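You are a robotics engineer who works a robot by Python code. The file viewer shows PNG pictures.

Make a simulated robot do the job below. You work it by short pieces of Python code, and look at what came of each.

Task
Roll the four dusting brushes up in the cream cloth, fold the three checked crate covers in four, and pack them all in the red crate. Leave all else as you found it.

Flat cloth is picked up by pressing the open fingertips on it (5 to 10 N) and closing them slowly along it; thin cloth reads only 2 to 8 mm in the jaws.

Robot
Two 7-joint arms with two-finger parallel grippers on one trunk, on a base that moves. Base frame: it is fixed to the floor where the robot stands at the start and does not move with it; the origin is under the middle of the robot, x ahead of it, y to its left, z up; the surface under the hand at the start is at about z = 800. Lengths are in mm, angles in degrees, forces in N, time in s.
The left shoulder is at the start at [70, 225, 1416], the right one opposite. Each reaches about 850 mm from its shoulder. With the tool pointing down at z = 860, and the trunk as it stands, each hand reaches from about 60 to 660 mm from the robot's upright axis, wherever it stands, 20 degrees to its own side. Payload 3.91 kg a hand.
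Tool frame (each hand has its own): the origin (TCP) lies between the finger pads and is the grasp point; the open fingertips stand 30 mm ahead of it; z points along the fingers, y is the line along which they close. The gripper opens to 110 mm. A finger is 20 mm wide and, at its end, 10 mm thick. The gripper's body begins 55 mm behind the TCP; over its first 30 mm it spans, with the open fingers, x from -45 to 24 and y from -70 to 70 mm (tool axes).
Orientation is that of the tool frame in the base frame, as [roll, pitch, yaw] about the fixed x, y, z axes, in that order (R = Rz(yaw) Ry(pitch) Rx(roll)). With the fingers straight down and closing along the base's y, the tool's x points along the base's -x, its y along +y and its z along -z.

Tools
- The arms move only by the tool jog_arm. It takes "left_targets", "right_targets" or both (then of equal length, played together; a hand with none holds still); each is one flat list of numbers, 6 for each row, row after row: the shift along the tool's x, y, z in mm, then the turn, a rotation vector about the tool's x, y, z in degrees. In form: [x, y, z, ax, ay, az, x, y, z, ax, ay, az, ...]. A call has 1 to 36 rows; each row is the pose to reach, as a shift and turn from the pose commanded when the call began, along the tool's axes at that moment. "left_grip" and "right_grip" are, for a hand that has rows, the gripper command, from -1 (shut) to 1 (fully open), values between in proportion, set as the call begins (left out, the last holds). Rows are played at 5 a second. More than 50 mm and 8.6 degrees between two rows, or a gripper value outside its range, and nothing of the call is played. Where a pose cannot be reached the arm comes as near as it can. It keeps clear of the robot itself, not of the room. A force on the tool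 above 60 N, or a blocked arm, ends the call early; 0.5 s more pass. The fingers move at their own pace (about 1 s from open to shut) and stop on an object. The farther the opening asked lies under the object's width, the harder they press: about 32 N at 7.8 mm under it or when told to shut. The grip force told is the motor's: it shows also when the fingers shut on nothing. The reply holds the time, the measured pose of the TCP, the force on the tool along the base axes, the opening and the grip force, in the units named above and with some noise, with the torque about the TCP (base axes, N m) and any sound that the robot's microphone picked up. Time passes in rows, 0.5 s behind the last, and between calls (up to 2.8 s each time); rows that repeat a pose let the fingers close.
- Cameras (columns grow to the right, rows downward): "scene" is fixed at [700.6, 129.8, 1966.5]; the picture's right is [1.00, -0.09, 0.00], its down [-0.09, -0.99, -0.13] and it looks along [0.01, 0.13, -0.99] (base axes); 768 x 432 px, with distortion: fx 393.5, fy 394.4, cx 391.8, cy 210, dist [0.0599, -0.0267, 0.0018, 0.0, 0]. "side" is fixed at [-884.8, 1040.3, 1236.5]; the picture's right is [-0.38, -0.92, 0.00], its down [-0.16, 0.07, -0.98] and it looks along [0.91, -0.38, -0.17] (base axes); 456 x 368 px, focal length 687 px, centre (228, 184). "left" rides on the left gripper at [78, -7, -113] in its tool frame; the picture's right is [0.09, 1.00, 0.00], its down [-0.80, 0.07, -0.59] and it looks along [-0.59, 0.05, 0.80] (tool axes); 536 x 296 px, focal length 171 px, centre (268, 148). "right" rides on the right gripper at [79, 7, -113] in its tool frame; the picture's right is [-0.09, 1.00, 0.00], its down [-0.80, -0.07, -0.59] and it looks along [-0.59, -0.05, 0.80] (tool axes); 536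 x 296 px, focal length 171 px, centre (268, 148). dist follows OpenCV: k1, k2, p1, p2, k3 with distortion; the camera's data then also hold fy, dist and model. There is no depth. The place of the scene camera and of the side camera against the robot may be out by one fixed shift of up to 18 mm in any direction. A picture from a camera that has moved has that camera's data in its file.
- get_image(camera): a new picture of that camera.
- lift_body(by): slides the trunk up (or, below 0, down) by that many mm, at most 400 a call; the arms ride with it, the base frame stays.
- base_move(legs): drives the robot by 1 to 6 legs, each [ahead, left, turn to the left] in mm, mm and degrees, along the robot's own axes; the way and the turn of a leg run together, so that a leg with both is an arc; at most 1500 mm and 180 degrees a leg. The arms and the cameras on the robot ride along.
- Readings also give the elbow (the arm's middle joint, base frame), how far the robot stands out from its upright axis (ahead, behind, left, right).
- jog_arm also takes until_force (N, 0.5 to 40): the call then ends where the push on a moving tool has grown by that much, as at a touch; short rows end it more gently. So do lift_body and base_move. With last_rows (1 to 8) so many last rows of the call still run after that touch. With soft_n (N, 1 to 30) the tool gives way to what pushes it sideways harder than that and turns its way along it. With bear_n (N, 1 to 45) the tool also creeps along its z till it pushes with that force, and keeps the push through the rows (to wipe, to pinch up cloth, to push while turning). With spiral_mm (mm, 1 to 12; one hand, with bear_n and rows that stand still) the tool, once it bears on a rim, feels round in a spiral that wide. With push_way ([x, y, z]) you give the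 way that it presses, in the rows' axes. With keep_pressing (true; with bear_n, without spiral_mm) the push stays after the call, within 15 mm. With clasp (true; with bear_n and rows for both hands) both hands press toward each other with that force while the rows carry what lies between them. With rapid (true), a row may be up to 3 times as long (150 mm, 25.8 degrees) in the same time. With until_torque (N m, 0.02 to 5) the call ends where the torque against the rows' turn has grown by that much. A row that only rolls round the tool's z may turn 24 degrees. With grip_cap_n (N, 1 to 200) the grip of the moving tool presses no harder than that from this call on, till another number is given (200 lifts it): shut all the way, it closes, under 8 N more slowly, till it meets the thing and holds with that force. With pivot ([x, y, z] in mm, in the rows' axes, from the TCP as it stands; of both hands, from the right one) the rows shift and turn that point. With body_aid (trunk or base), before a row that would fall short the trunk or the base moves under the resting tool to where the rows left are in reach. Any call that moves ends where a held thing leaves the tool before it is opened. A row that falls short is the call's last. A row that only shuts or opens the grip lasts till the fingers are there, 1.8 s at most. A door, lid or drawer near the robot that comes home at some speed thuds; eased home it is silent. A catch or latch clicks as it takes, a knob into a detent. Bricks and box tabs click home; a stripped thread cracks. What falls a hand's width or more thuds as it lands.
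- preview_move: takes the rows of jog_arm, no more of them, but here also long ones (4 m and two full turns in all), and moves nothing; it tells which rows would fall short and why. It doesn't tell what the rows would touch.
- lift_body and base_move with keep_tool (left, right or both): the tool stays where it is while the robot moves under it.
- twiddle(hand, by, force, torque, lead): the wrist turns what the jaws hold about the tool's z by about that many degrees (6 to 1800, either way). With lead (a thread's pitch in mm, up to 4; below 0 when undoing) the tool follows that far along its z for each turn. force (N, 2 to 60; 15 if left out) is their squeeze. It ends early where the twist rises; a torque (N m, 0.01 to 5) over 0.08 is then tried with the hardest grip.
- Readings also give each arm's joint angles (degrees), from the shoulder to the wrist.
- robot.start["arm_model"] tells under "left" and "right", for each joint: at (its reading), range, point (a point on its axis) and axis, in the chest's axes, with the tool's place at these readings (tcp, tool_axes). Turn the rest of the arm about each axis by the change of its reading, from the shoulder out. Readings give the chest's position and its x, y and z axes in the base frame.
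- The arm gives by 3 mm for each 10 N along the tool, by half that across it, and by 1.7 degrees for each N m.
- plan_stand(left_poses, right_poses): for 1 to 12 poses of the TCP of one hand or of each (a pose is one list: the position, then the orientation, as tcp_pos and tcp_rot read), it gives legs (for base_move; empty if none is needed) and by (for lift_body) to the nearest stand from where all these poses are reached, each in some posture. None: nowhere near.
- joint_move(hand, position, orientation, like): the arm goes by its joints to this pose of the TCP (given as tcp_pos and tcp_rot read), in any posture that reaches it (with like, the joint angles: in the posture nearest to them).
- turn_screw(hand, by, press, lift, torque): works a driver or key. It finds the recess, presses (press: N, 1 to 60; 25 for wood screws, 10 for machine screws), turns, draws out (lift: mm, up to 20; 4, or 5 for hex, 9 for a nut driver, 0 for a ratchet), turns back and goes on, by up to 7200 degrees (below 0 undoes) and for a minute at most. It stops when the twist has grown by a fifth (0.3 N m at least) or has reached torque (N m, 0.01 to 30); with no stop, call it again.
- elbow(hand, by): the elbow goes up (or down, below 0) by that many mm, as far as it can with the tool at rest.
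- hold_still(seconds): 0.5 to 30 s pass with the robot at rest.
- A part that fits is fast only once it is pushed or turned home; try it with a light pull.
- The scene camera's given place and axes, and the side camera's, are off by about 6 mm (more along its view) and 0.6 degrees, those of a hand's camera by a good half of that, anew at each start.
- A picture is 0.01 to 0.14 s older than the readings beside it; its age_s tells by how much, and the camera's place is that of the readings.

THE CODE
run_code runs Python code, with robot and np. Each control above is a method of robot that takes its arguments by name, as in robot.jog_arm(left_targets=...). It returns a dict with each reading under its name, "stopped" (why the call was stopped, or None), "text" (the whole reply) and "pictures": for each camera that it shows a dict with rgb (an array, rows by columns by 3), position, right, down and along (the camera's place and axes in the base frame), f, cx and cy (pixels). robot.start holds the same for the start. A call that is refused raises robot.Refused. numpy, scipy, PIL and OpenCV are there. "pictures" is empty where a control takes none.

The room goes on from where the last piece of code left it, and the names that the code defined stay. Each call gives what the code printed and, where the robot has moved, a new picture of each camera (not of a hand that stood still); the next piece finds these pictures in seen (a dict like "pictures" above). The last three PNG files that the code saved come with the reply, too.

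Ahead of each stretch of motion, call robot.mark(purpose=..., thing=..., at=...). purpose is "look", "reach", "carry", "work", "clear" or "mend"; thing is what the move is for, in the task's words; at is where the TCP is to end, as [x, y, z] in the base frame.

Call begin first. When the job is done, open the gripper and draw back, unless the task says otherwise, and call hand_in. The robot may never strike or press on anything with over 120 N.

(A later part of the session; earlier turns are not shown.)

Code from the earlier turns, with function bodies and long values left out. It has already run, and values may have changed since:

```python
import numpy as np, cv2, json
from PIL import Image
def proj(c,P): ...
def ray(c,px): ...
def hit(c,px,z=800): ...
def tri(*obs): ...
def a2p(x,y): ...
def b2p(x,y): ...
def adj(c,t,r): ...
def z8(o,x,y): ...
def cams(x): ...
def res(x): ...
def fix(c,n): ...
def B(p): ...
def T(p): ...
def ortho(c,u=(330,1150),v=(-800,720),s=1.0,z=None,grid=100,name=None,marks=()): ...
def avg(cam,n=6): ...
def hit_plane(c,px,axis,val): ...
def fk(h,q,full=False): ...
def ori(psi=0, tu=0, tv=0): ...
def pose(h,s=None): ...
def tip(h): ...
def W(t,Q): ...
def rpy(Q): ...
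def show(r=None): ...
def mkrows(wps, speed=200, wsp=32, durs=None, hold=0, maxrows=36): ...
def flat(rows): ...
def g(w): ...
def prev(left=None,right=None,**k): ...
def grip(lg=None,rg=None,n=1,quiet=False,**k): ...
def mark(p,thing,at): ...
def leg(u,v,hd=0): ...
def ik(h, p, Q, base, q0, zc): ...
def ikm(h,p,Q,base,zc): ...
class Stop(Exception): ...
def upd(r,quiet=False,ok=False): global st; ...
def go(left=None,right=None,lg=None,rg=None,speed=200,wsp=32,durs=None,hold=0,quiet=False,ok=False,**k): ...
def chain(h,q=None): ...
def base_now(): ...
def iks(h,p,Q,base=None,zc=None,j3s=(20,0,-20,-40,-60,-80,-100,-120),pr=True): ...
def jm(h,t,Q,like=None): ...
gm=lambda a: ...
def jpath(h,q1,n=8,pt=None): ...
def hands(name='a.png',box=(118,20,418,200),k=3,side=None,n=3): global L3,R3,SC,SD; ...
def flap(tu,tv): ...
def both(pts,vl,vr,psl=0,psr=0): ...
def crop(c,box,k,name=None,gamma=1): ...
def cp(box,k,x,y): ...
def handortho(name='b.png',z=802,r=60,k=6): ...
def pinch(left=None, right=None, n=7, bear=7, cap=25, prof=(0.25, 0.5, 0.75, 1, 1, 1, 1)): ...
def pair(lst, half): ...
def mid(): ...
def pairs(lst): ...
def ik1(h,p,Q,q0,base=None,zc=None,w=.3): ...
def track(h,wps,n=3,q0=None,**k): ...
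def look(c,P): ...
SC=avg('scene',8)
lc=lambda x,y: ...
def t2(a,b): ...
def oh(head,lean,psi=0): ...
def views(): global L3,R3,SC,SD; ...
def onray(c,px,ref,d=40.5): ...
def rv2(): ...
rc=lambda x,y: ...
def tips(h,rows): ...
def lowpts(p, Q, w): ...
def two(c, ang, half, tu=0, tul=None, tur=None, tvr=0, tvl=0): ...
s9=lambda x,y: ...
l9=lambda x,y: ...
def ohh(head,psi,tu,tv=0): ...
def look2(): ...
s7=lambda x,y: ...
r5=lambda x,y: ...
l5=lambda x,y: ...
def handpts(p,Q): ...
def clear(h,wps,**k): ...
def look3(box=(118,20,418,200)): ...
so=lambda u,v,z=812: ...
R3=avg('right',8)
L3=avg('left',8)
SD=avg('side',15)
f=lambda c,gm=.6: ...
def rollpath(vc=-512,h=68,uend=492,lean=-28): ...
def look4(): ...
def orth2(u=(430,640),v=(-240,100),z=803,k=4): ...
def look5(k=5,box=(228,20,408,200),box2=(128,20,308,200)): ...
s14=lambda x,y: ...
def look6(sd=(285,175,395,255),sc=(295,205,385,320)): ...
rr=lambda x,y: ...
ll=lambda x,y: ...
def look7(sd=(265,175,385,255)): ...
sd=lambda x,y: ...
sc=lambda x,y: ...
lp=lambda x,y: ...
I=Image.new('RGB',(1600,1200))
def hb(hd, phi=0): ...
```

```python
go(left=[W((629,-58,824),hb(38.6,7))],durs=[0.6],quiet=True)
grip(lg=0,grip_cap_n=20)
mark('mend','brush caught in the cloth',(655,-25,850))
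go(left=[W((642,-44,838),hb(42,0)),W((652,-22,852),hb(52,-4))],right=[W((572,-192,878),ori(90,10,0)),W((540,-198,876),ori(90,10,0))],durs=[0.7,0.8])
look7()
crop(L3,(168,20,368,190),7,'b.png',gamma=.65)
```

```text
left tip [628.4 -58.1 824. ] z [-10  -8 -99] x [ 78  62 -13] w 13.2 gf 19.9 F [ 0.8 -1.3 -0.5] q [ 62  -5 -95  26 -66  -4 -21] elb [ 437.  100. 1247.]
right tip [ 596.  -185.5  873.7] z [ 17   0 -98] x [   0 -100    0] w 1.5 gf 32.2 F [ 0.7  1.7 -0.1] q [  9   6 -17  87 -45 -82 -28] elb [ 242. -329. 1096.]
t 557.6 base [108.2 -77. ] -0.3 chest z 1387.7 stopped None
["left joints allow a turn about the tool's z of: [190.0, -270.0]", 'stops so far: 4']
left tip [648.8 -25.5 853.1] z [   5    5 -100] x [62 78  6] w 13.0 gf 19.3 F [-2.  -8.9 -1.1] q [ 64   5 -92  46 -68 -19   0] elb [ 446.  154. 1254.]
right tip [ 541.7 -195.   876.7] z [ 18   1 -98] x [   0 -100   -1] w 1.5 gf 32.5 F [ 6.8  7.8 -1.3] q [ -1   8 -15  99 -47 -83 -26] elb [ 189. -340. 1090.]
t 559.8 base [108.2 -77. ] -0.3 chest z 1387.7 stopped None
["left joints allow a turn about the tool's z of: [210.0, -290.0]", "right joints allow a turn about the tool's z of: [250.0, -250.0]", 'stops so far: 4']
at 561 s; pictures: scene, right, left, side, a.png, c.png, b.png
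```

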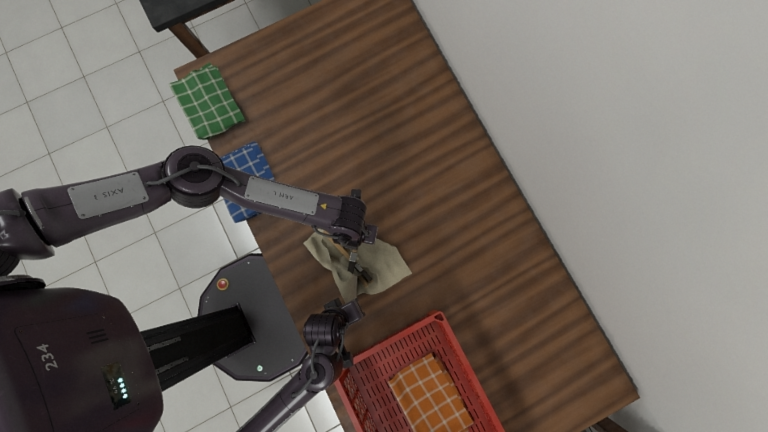

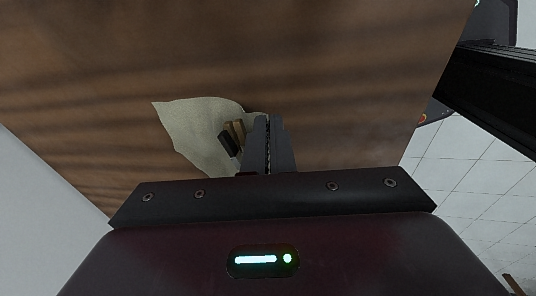

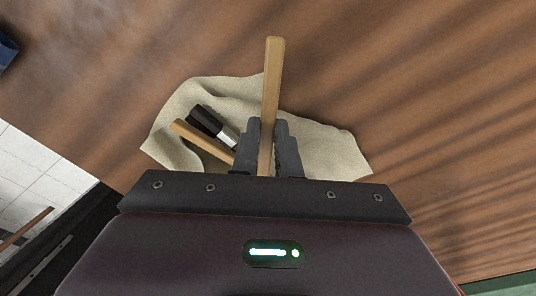

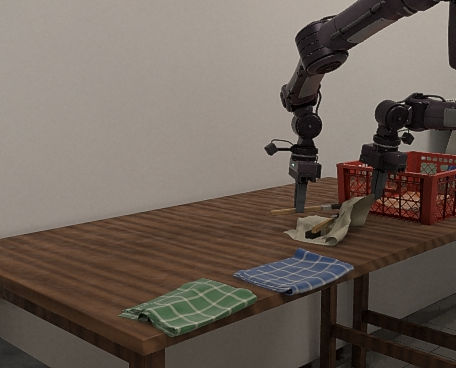

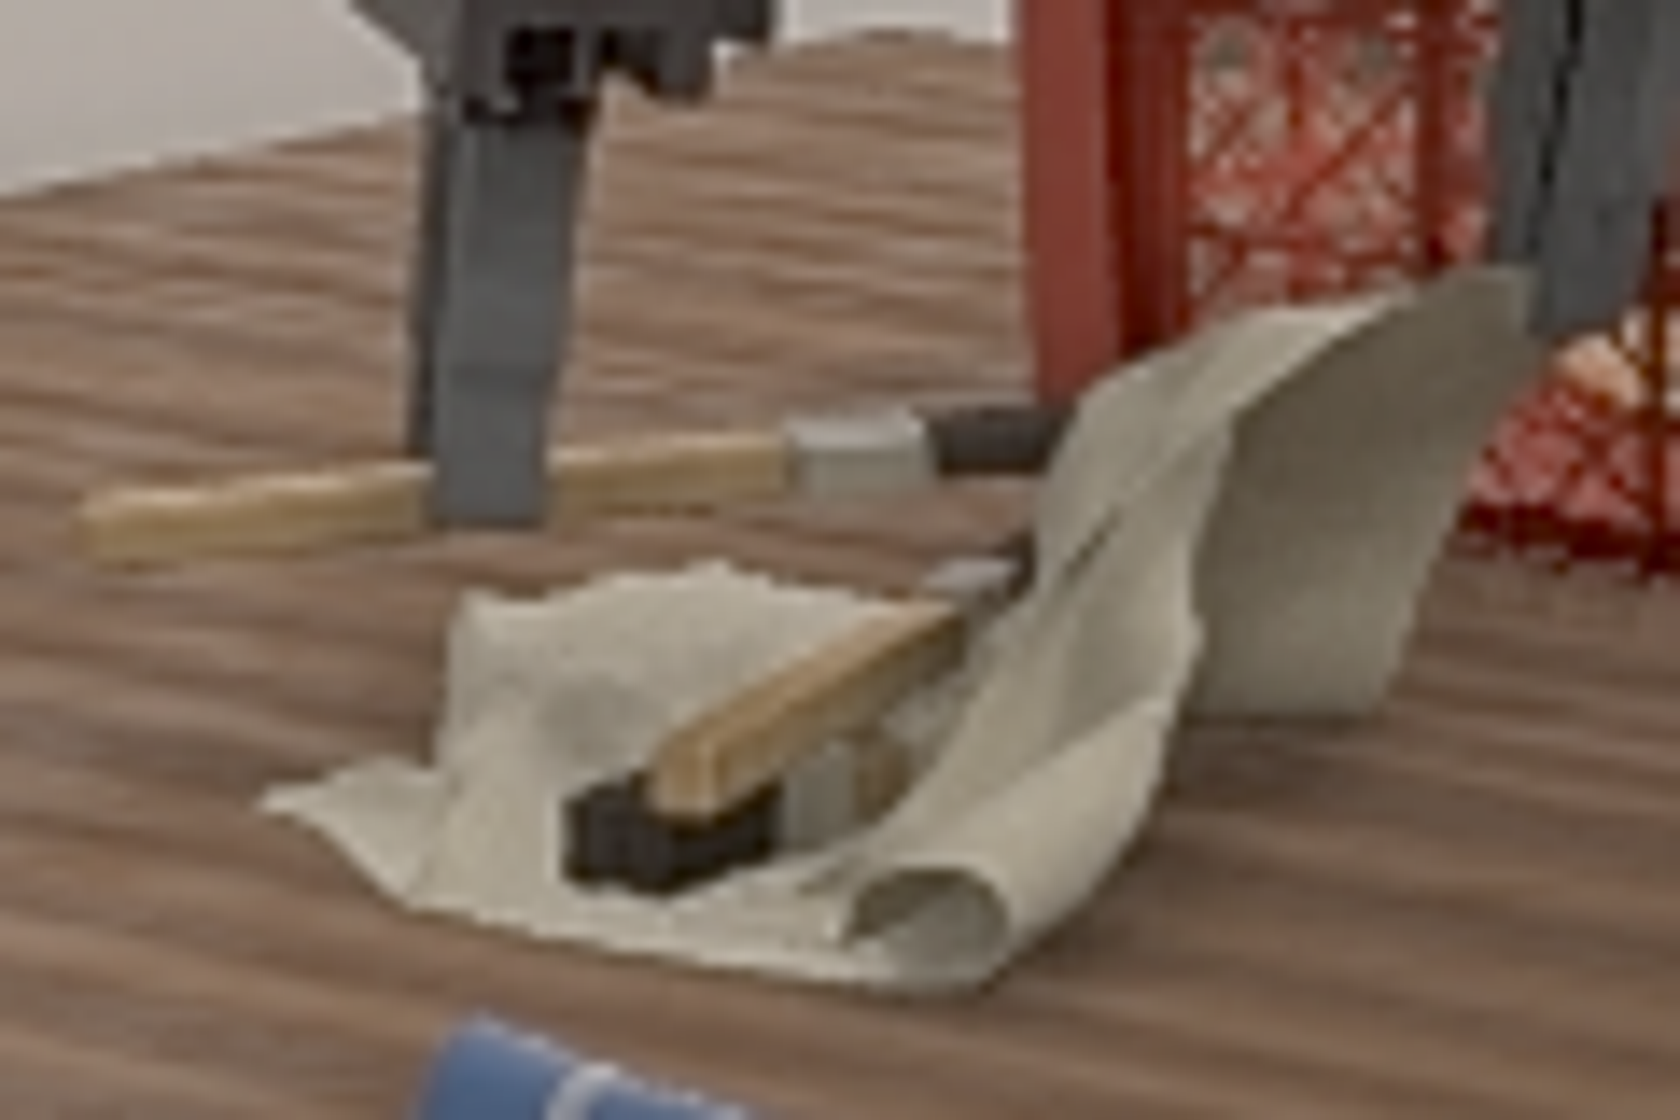

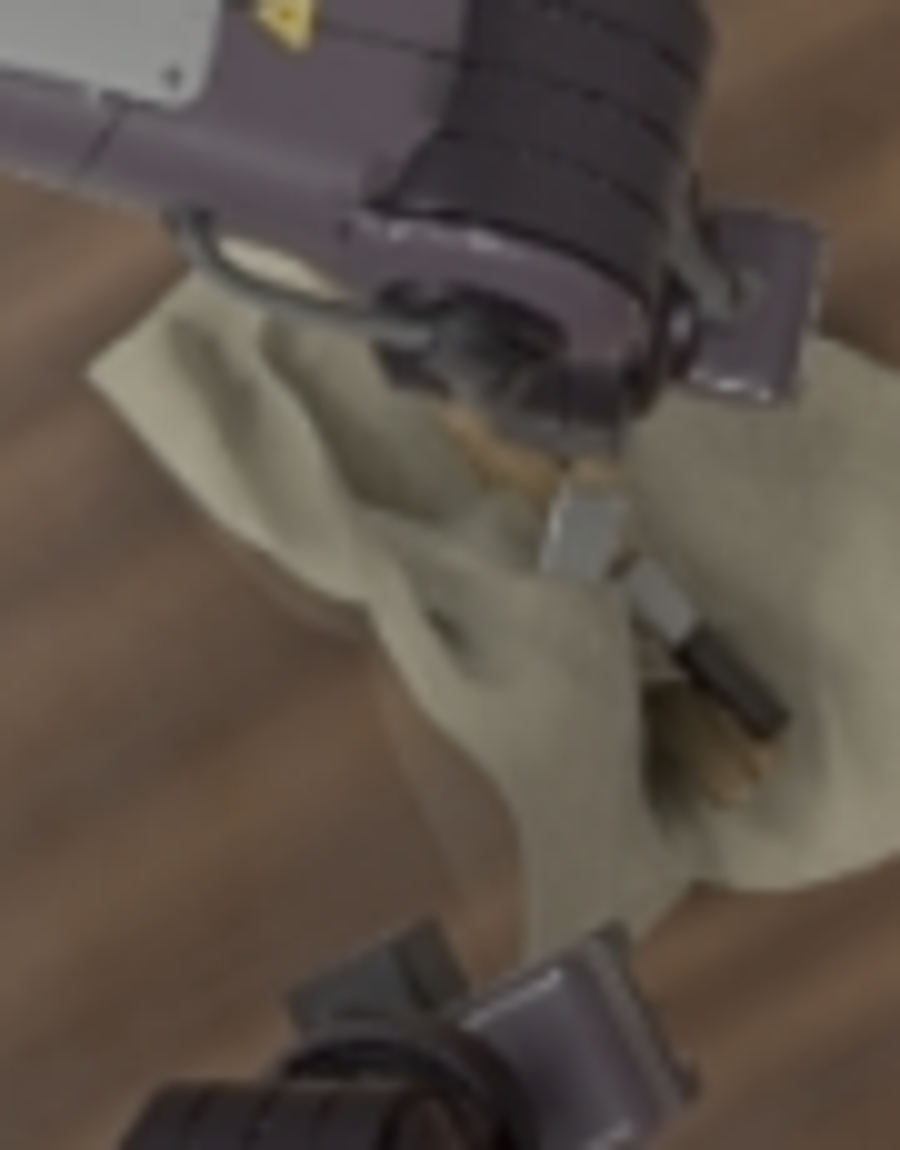

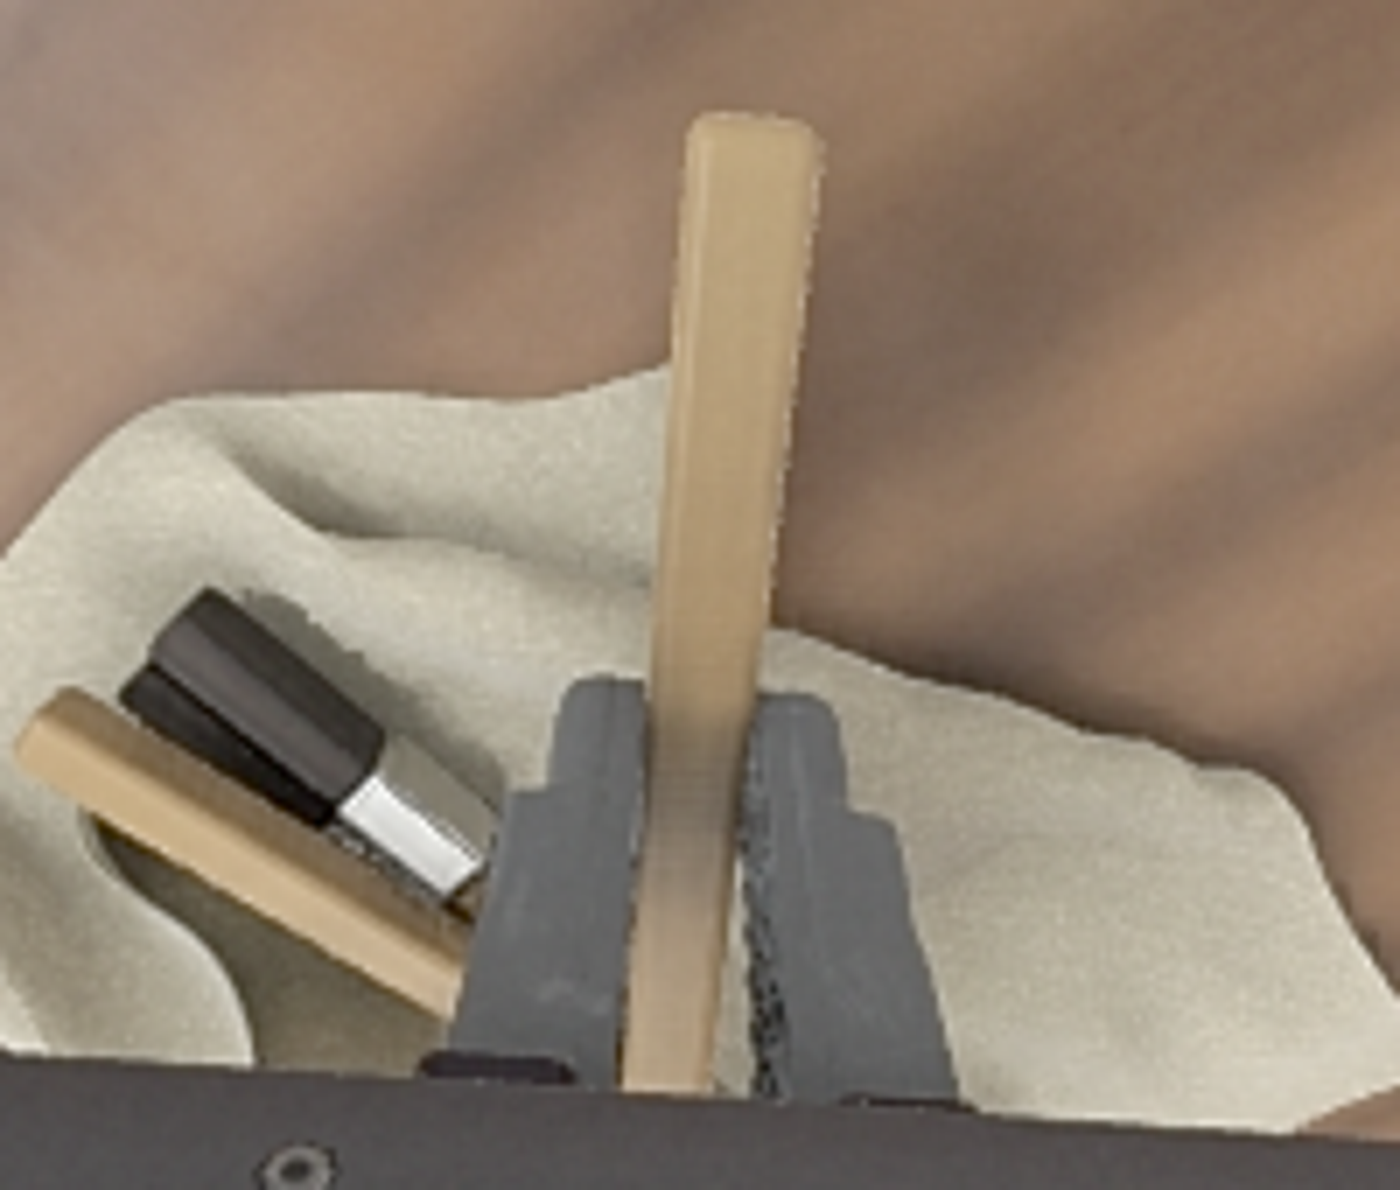

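```python
mark('mend','cream cloth (draw it off the brush head)',(518,-200,830))
go(right=[W((518,-200,830),ori(90,8,0))],durs=[2.0],until_force=15)
look7()
crop(R3,(130,60,330,190),8,'b.png',gamma=.65)
```

```text
left tip [650.8 -21.7 852.3] z [   5    6 -100] x [61 79  7] w 13.0 gf 19.9 F [ 1.8 -3.4 -1.5] q [ 64   5 -92  46 -68 -20   0] elb [ 446.  154. 1254.]
right tip [ 515.4 -203.4  829.7] z [ 13  -1 -99] x [  -1 -100    1] w 1.5 gf 32.0 F [1.3 1.5 0.6] q [ -2  14 -21  94 -43 -77 -24] elb [ 184. -366. 1094.]
t 563.7 base [108.2 -77. ] -0.3 chest z 1387.7 stopped None
["right joints allow a turn about the tool's z of: [200.0, -250.0]", 'stops so far: 4']
at 564 s; pictures: scene, right, side, a.png, c.png, b.png
```

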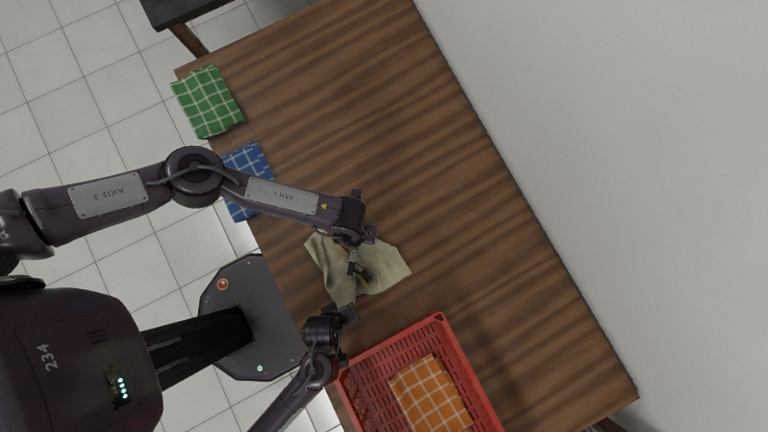

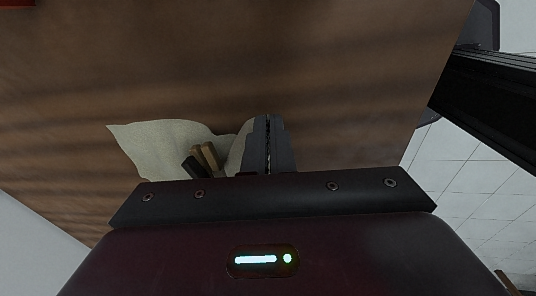

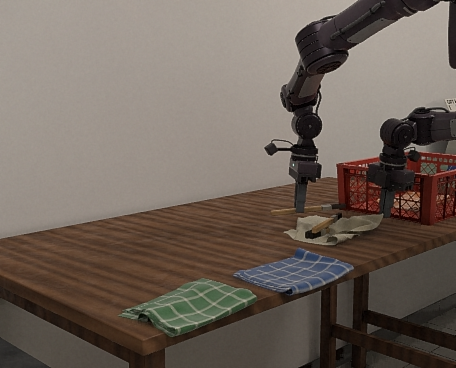

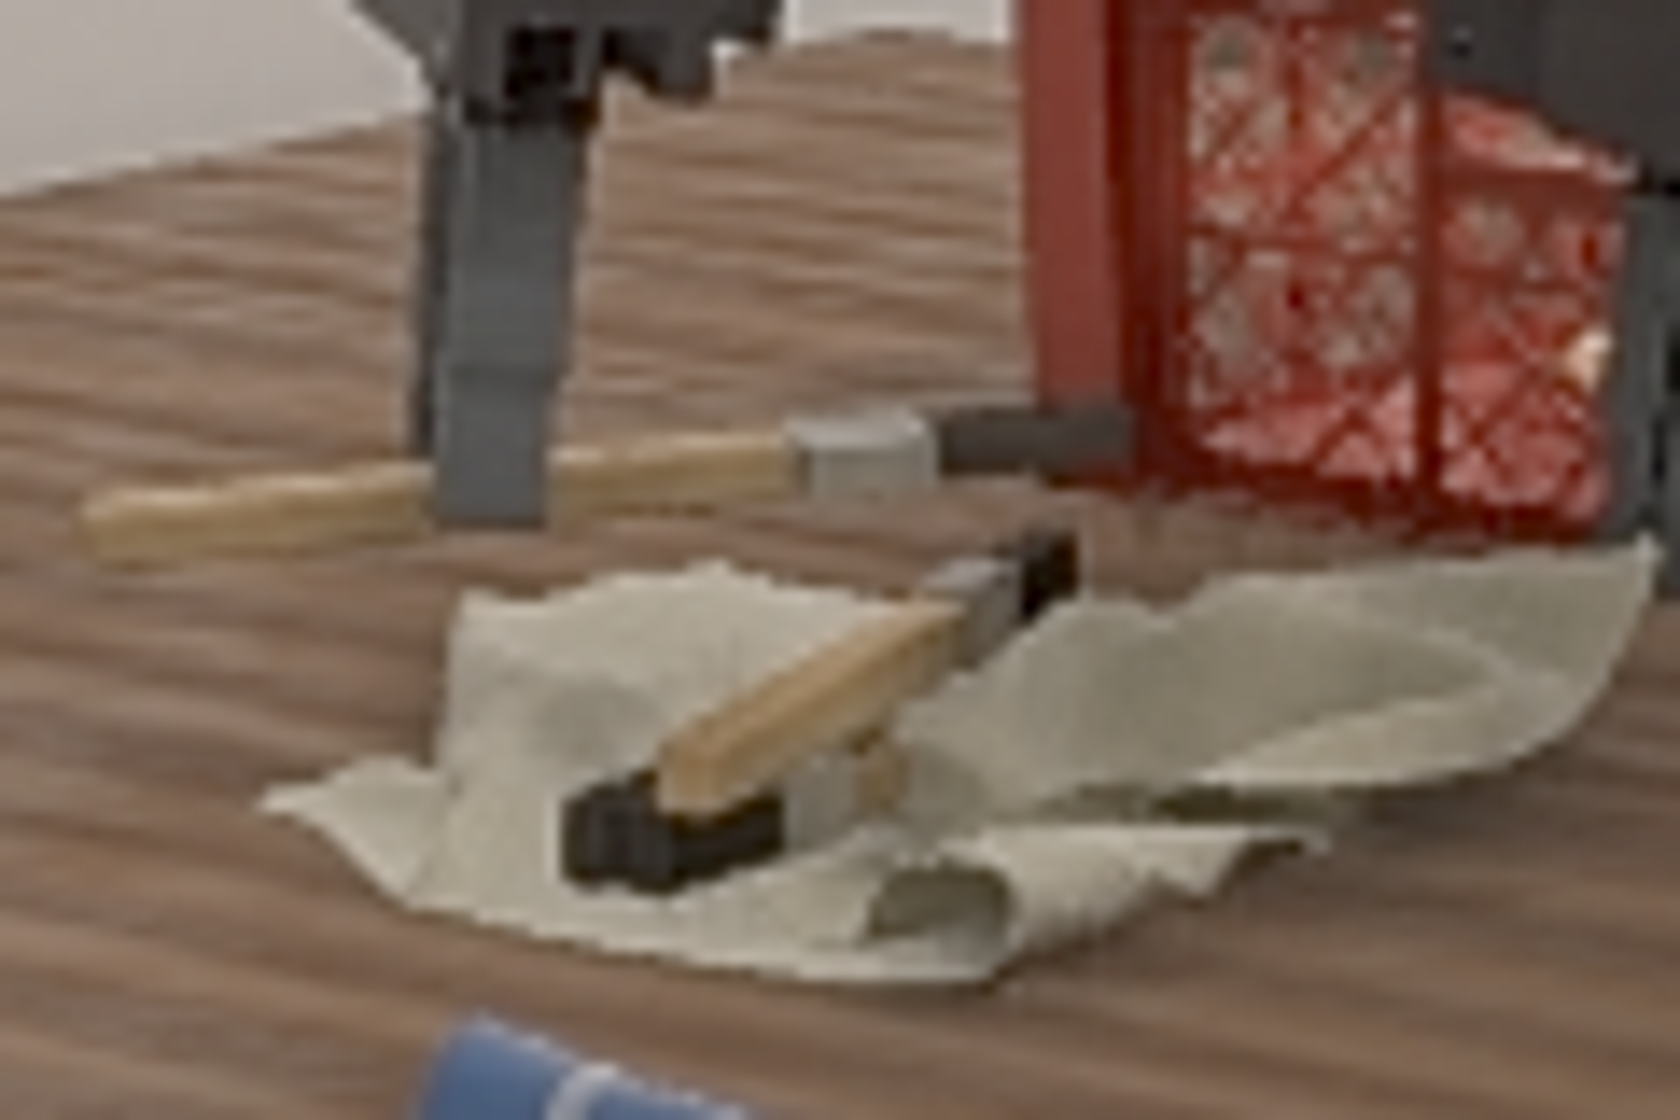

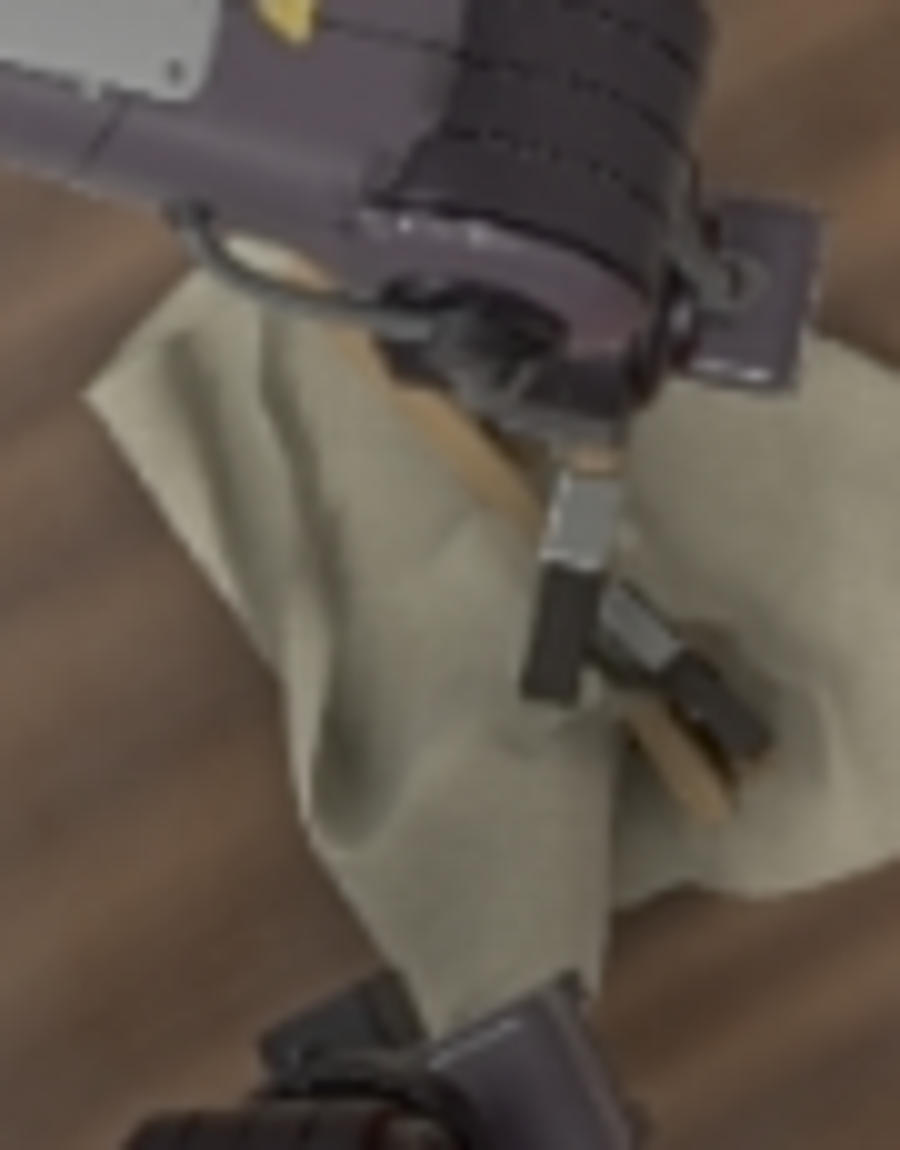

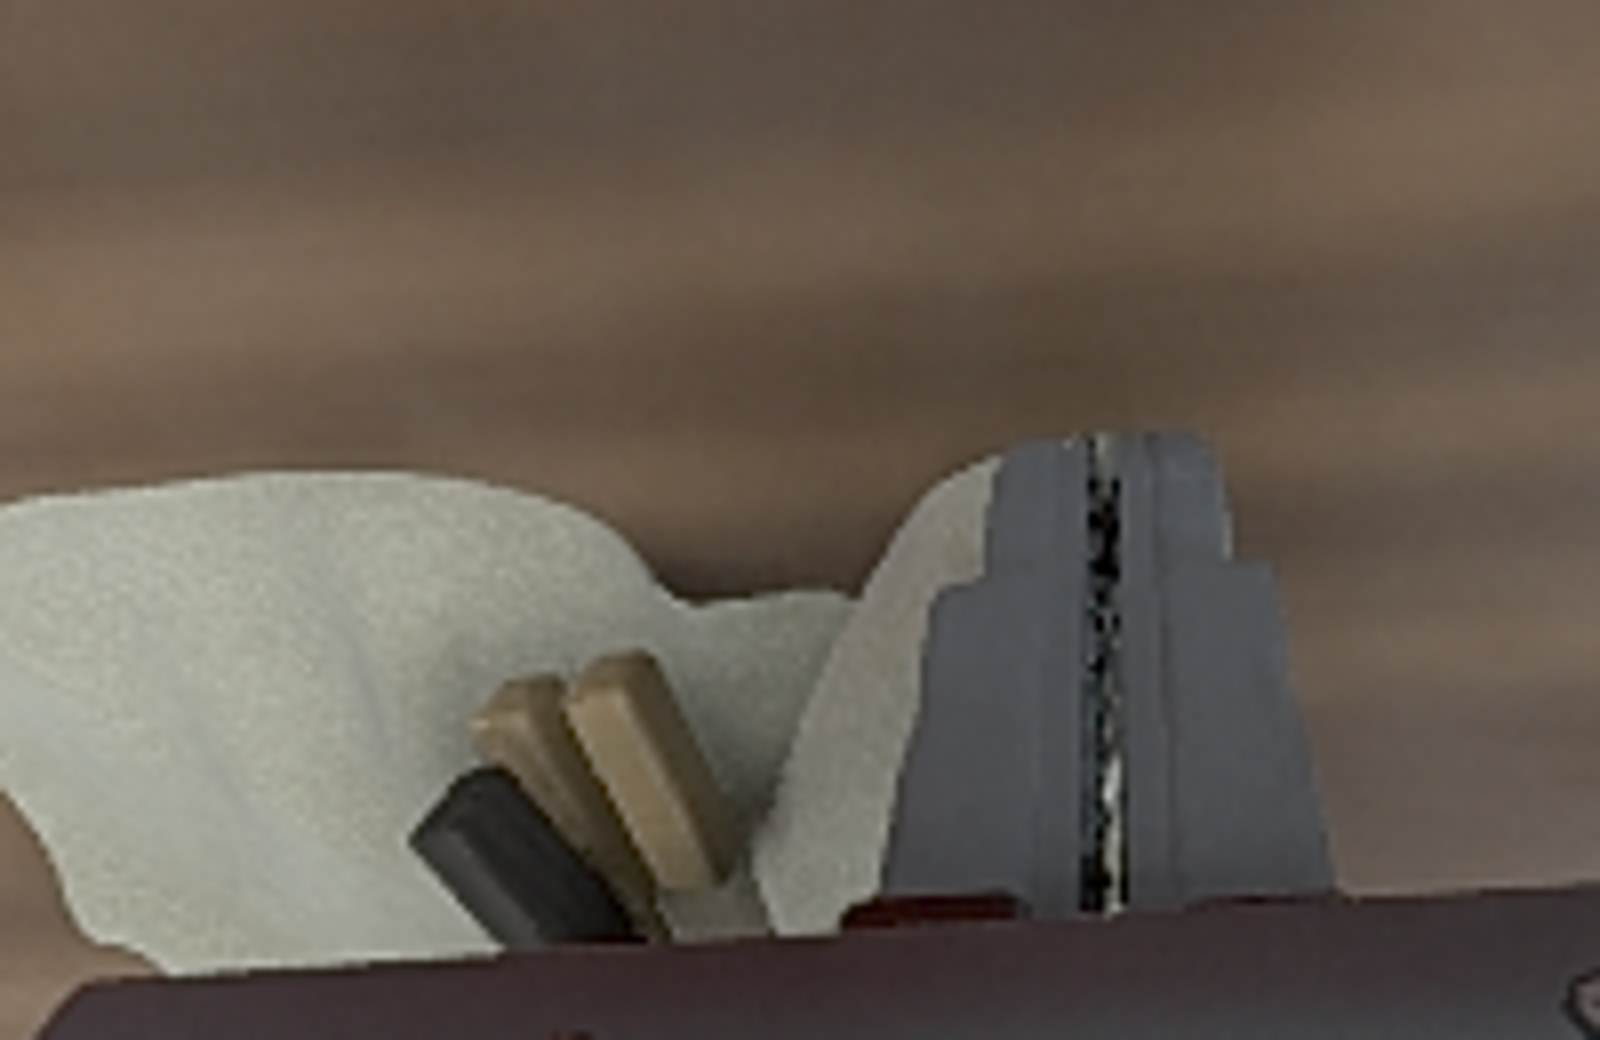

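```python
mark('mend','brush (set beside the cloth)',(632,228,806))
go(left=[W((650,40,868),hb(64,-6)),W((636,190,858),hb(86,-8)),W((632,228,828),hb(90,-8)),W((632,228,806),hb(90,-8))],durs=[0.6,0.8,0.5,0.6],quiet=True)
views()
I=Image.new('RGB',(1600,1200))
I.paste(ortho(SC,(490,740),(-230,90),4.8,z=826,grid=20),(0,0))
I.save('a.png')
crop(SD,(225,185,385,265),11,'c.png',gamma=.65)
crop(L3,(168,20,368,190),6,'b.png',gamma=.65);show()
```

```text
left tip [632.5 229.  805.7] z [ -1  14 -99] x [ 0 99 14] w 13.0 gf 20.0 F [-0.7 -0.1 -2. ] q [ 57  31 -87  50 -62 -19  16] elb [ 401.  285. 1243.]
right tip [ 516.1 -202.4  829.5] z [ 13  -1 -99] x [  -1 -100    1] w 1.5 gf 31.8 F [ 0.4  1.1 -0.2] q [ -2  14 -21  94 -43 -77 -24] elb [ 185. -366. 1095.]
t 567.6 base [108.1 -77. ] -0.3 chest z 1388.1 stopped None
["left joints allow a turn about the tool's z of: [220.0, -330.0]", 'stops so far: 4']
at 571 s; pictures: scene, left, side, a.png, c.png, b.png
```

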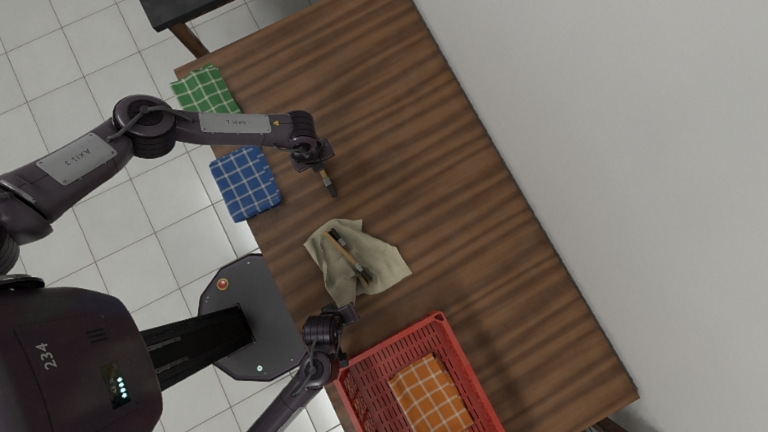

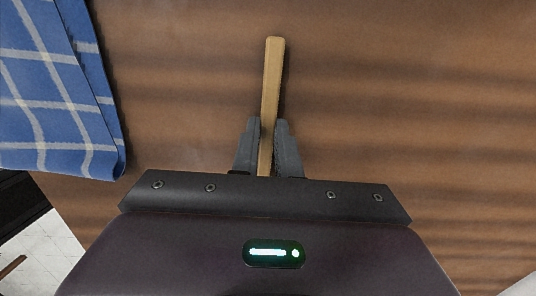

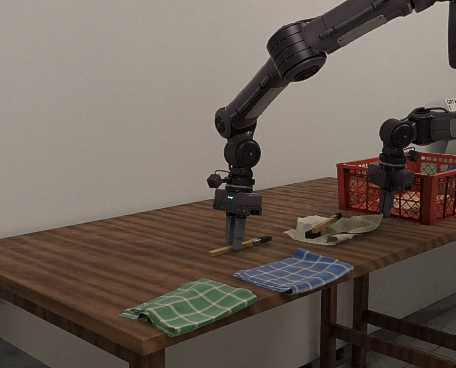

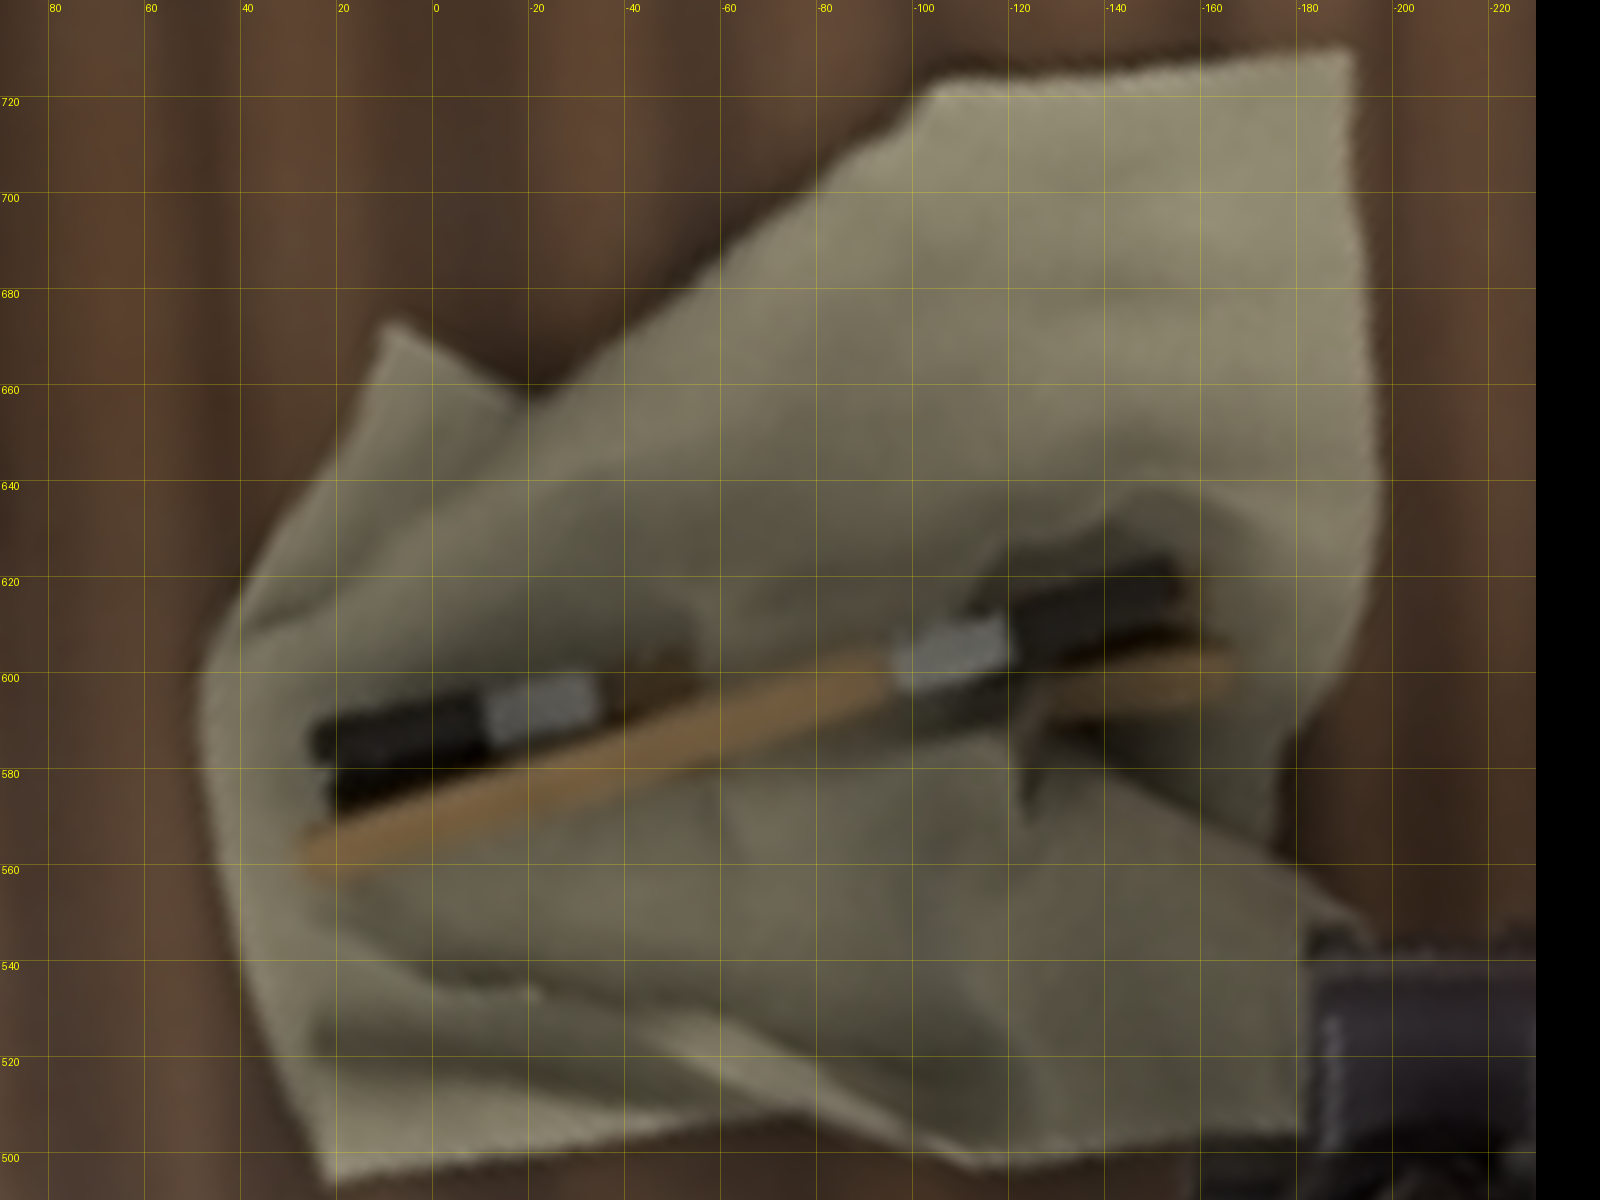

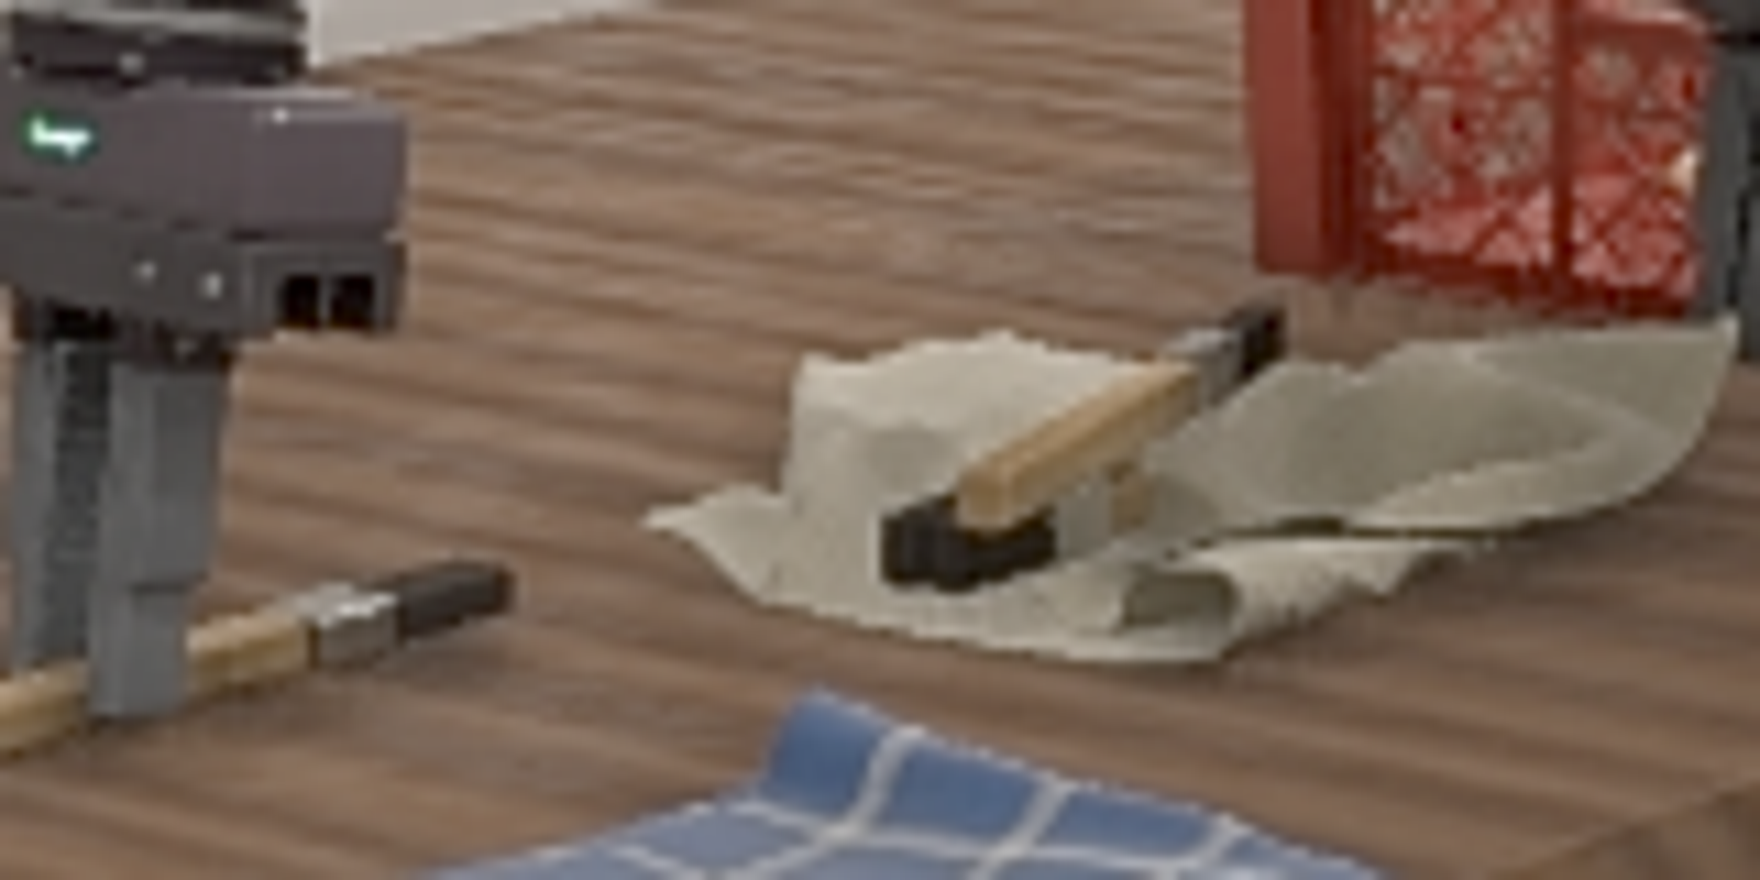

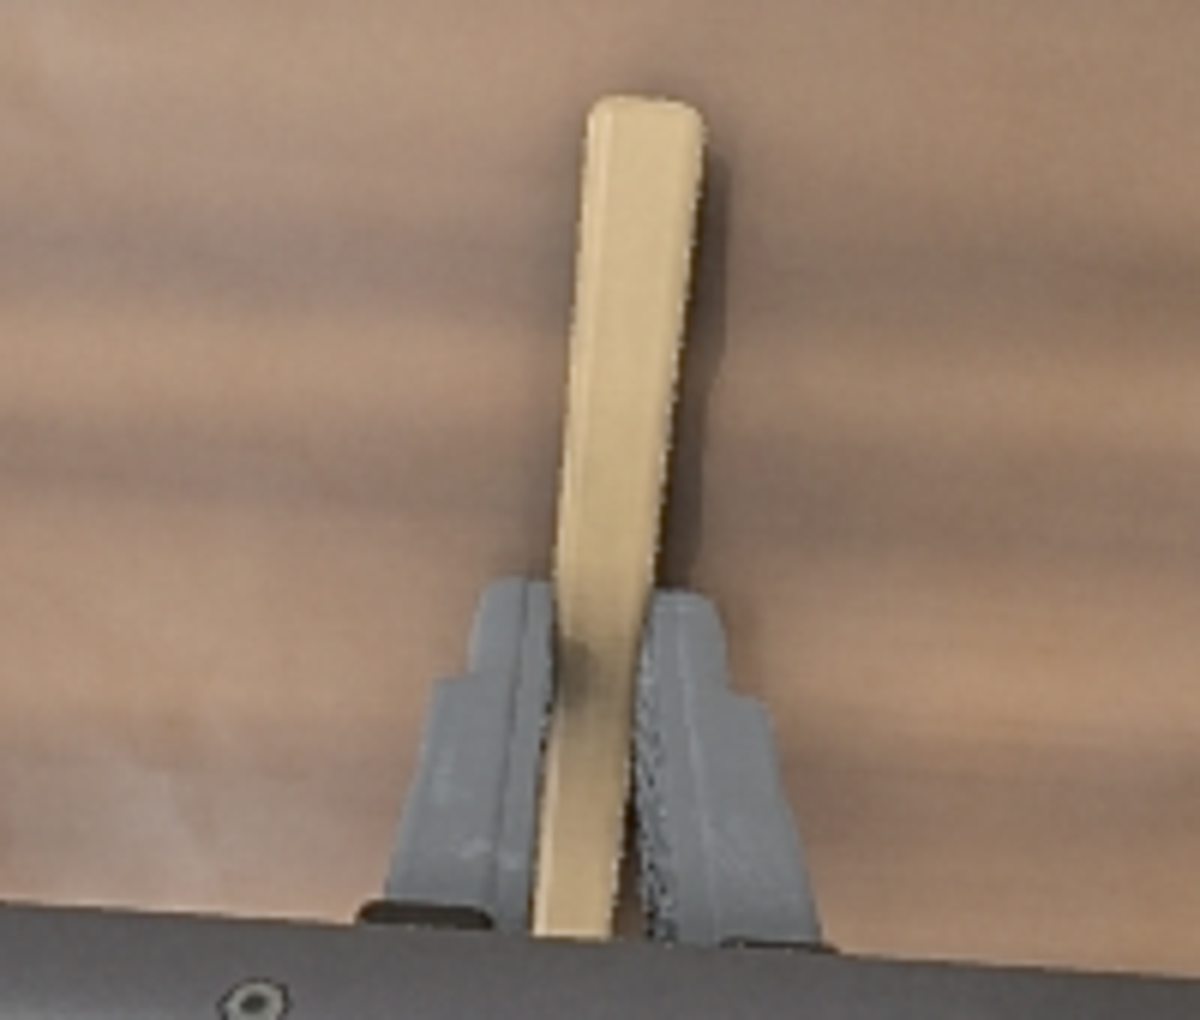

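```python
def scp(u,v,z): return proj(SC,np.array([B((u,v,z))]))[0][0]
Ct,_=t2((SC,scp(561,26,826)),(SD,(314,229.5)));Ch,_=t2((SC,scp(617,-153,826)),(SD,(339.7,214.3)));print(Ct,Ch)
d=(Ch-Ct)/np.linalg.norm(Ch-Ct);P=Ct+d*78;hd=np.degrees(np.arctan2(-d[1],-d[0]));print(P,hd,np.degrees(np.arcsin(d[2])))
mark('mend','loose brush',P)
go(left=[W((632,228,807),hb(90,-8)),W((628,215,850),hb(91,-6)),W((595,20,880),hb(103,0)),W(P+[0,0,22],hb(hd,3))],lg=27,durs=[0.4,0.4,0.9,0.6])
views();crop(L3,(168,20,368,190),7,'b.png',gamma=.65);crop(SD,(265,175,385,255),14,'a.png',gamma=.65)
```

```text
[561.  26. 828.] [ 617. -153.  828.]
[584.3 -48.4 828. ] 107.37224848409241 0.0
left tip [585.2 -49.2 850.1] z [   2   -5 -100] x [-30  95  -6] w 27.1 gf 0.1 F [ 1.9 -1.5 -1.2] q [ 54  14 -80  64 -70 -30  58] elb [ 418.  198. 1217.]
right tip [ 516.  -203.1  829.4] z [ 13  -1 -99] x [  -1 -100    1] w 1.5 gf 32.5 F [ 0.2  1.6 -0.3] q [ -2  14 -21  94 -43 -77 -24] elb [ 185. -366. 1095.]
t 574.8 base [108.2 -77. ] -0.3 chest z 1388.5 stopped None
["left joints allow a turn about the tool's z of: [270.0, -230.0]", 'stops so far: 4']
at 577 s; pictures: scene, left, side, b.png, a.png
```

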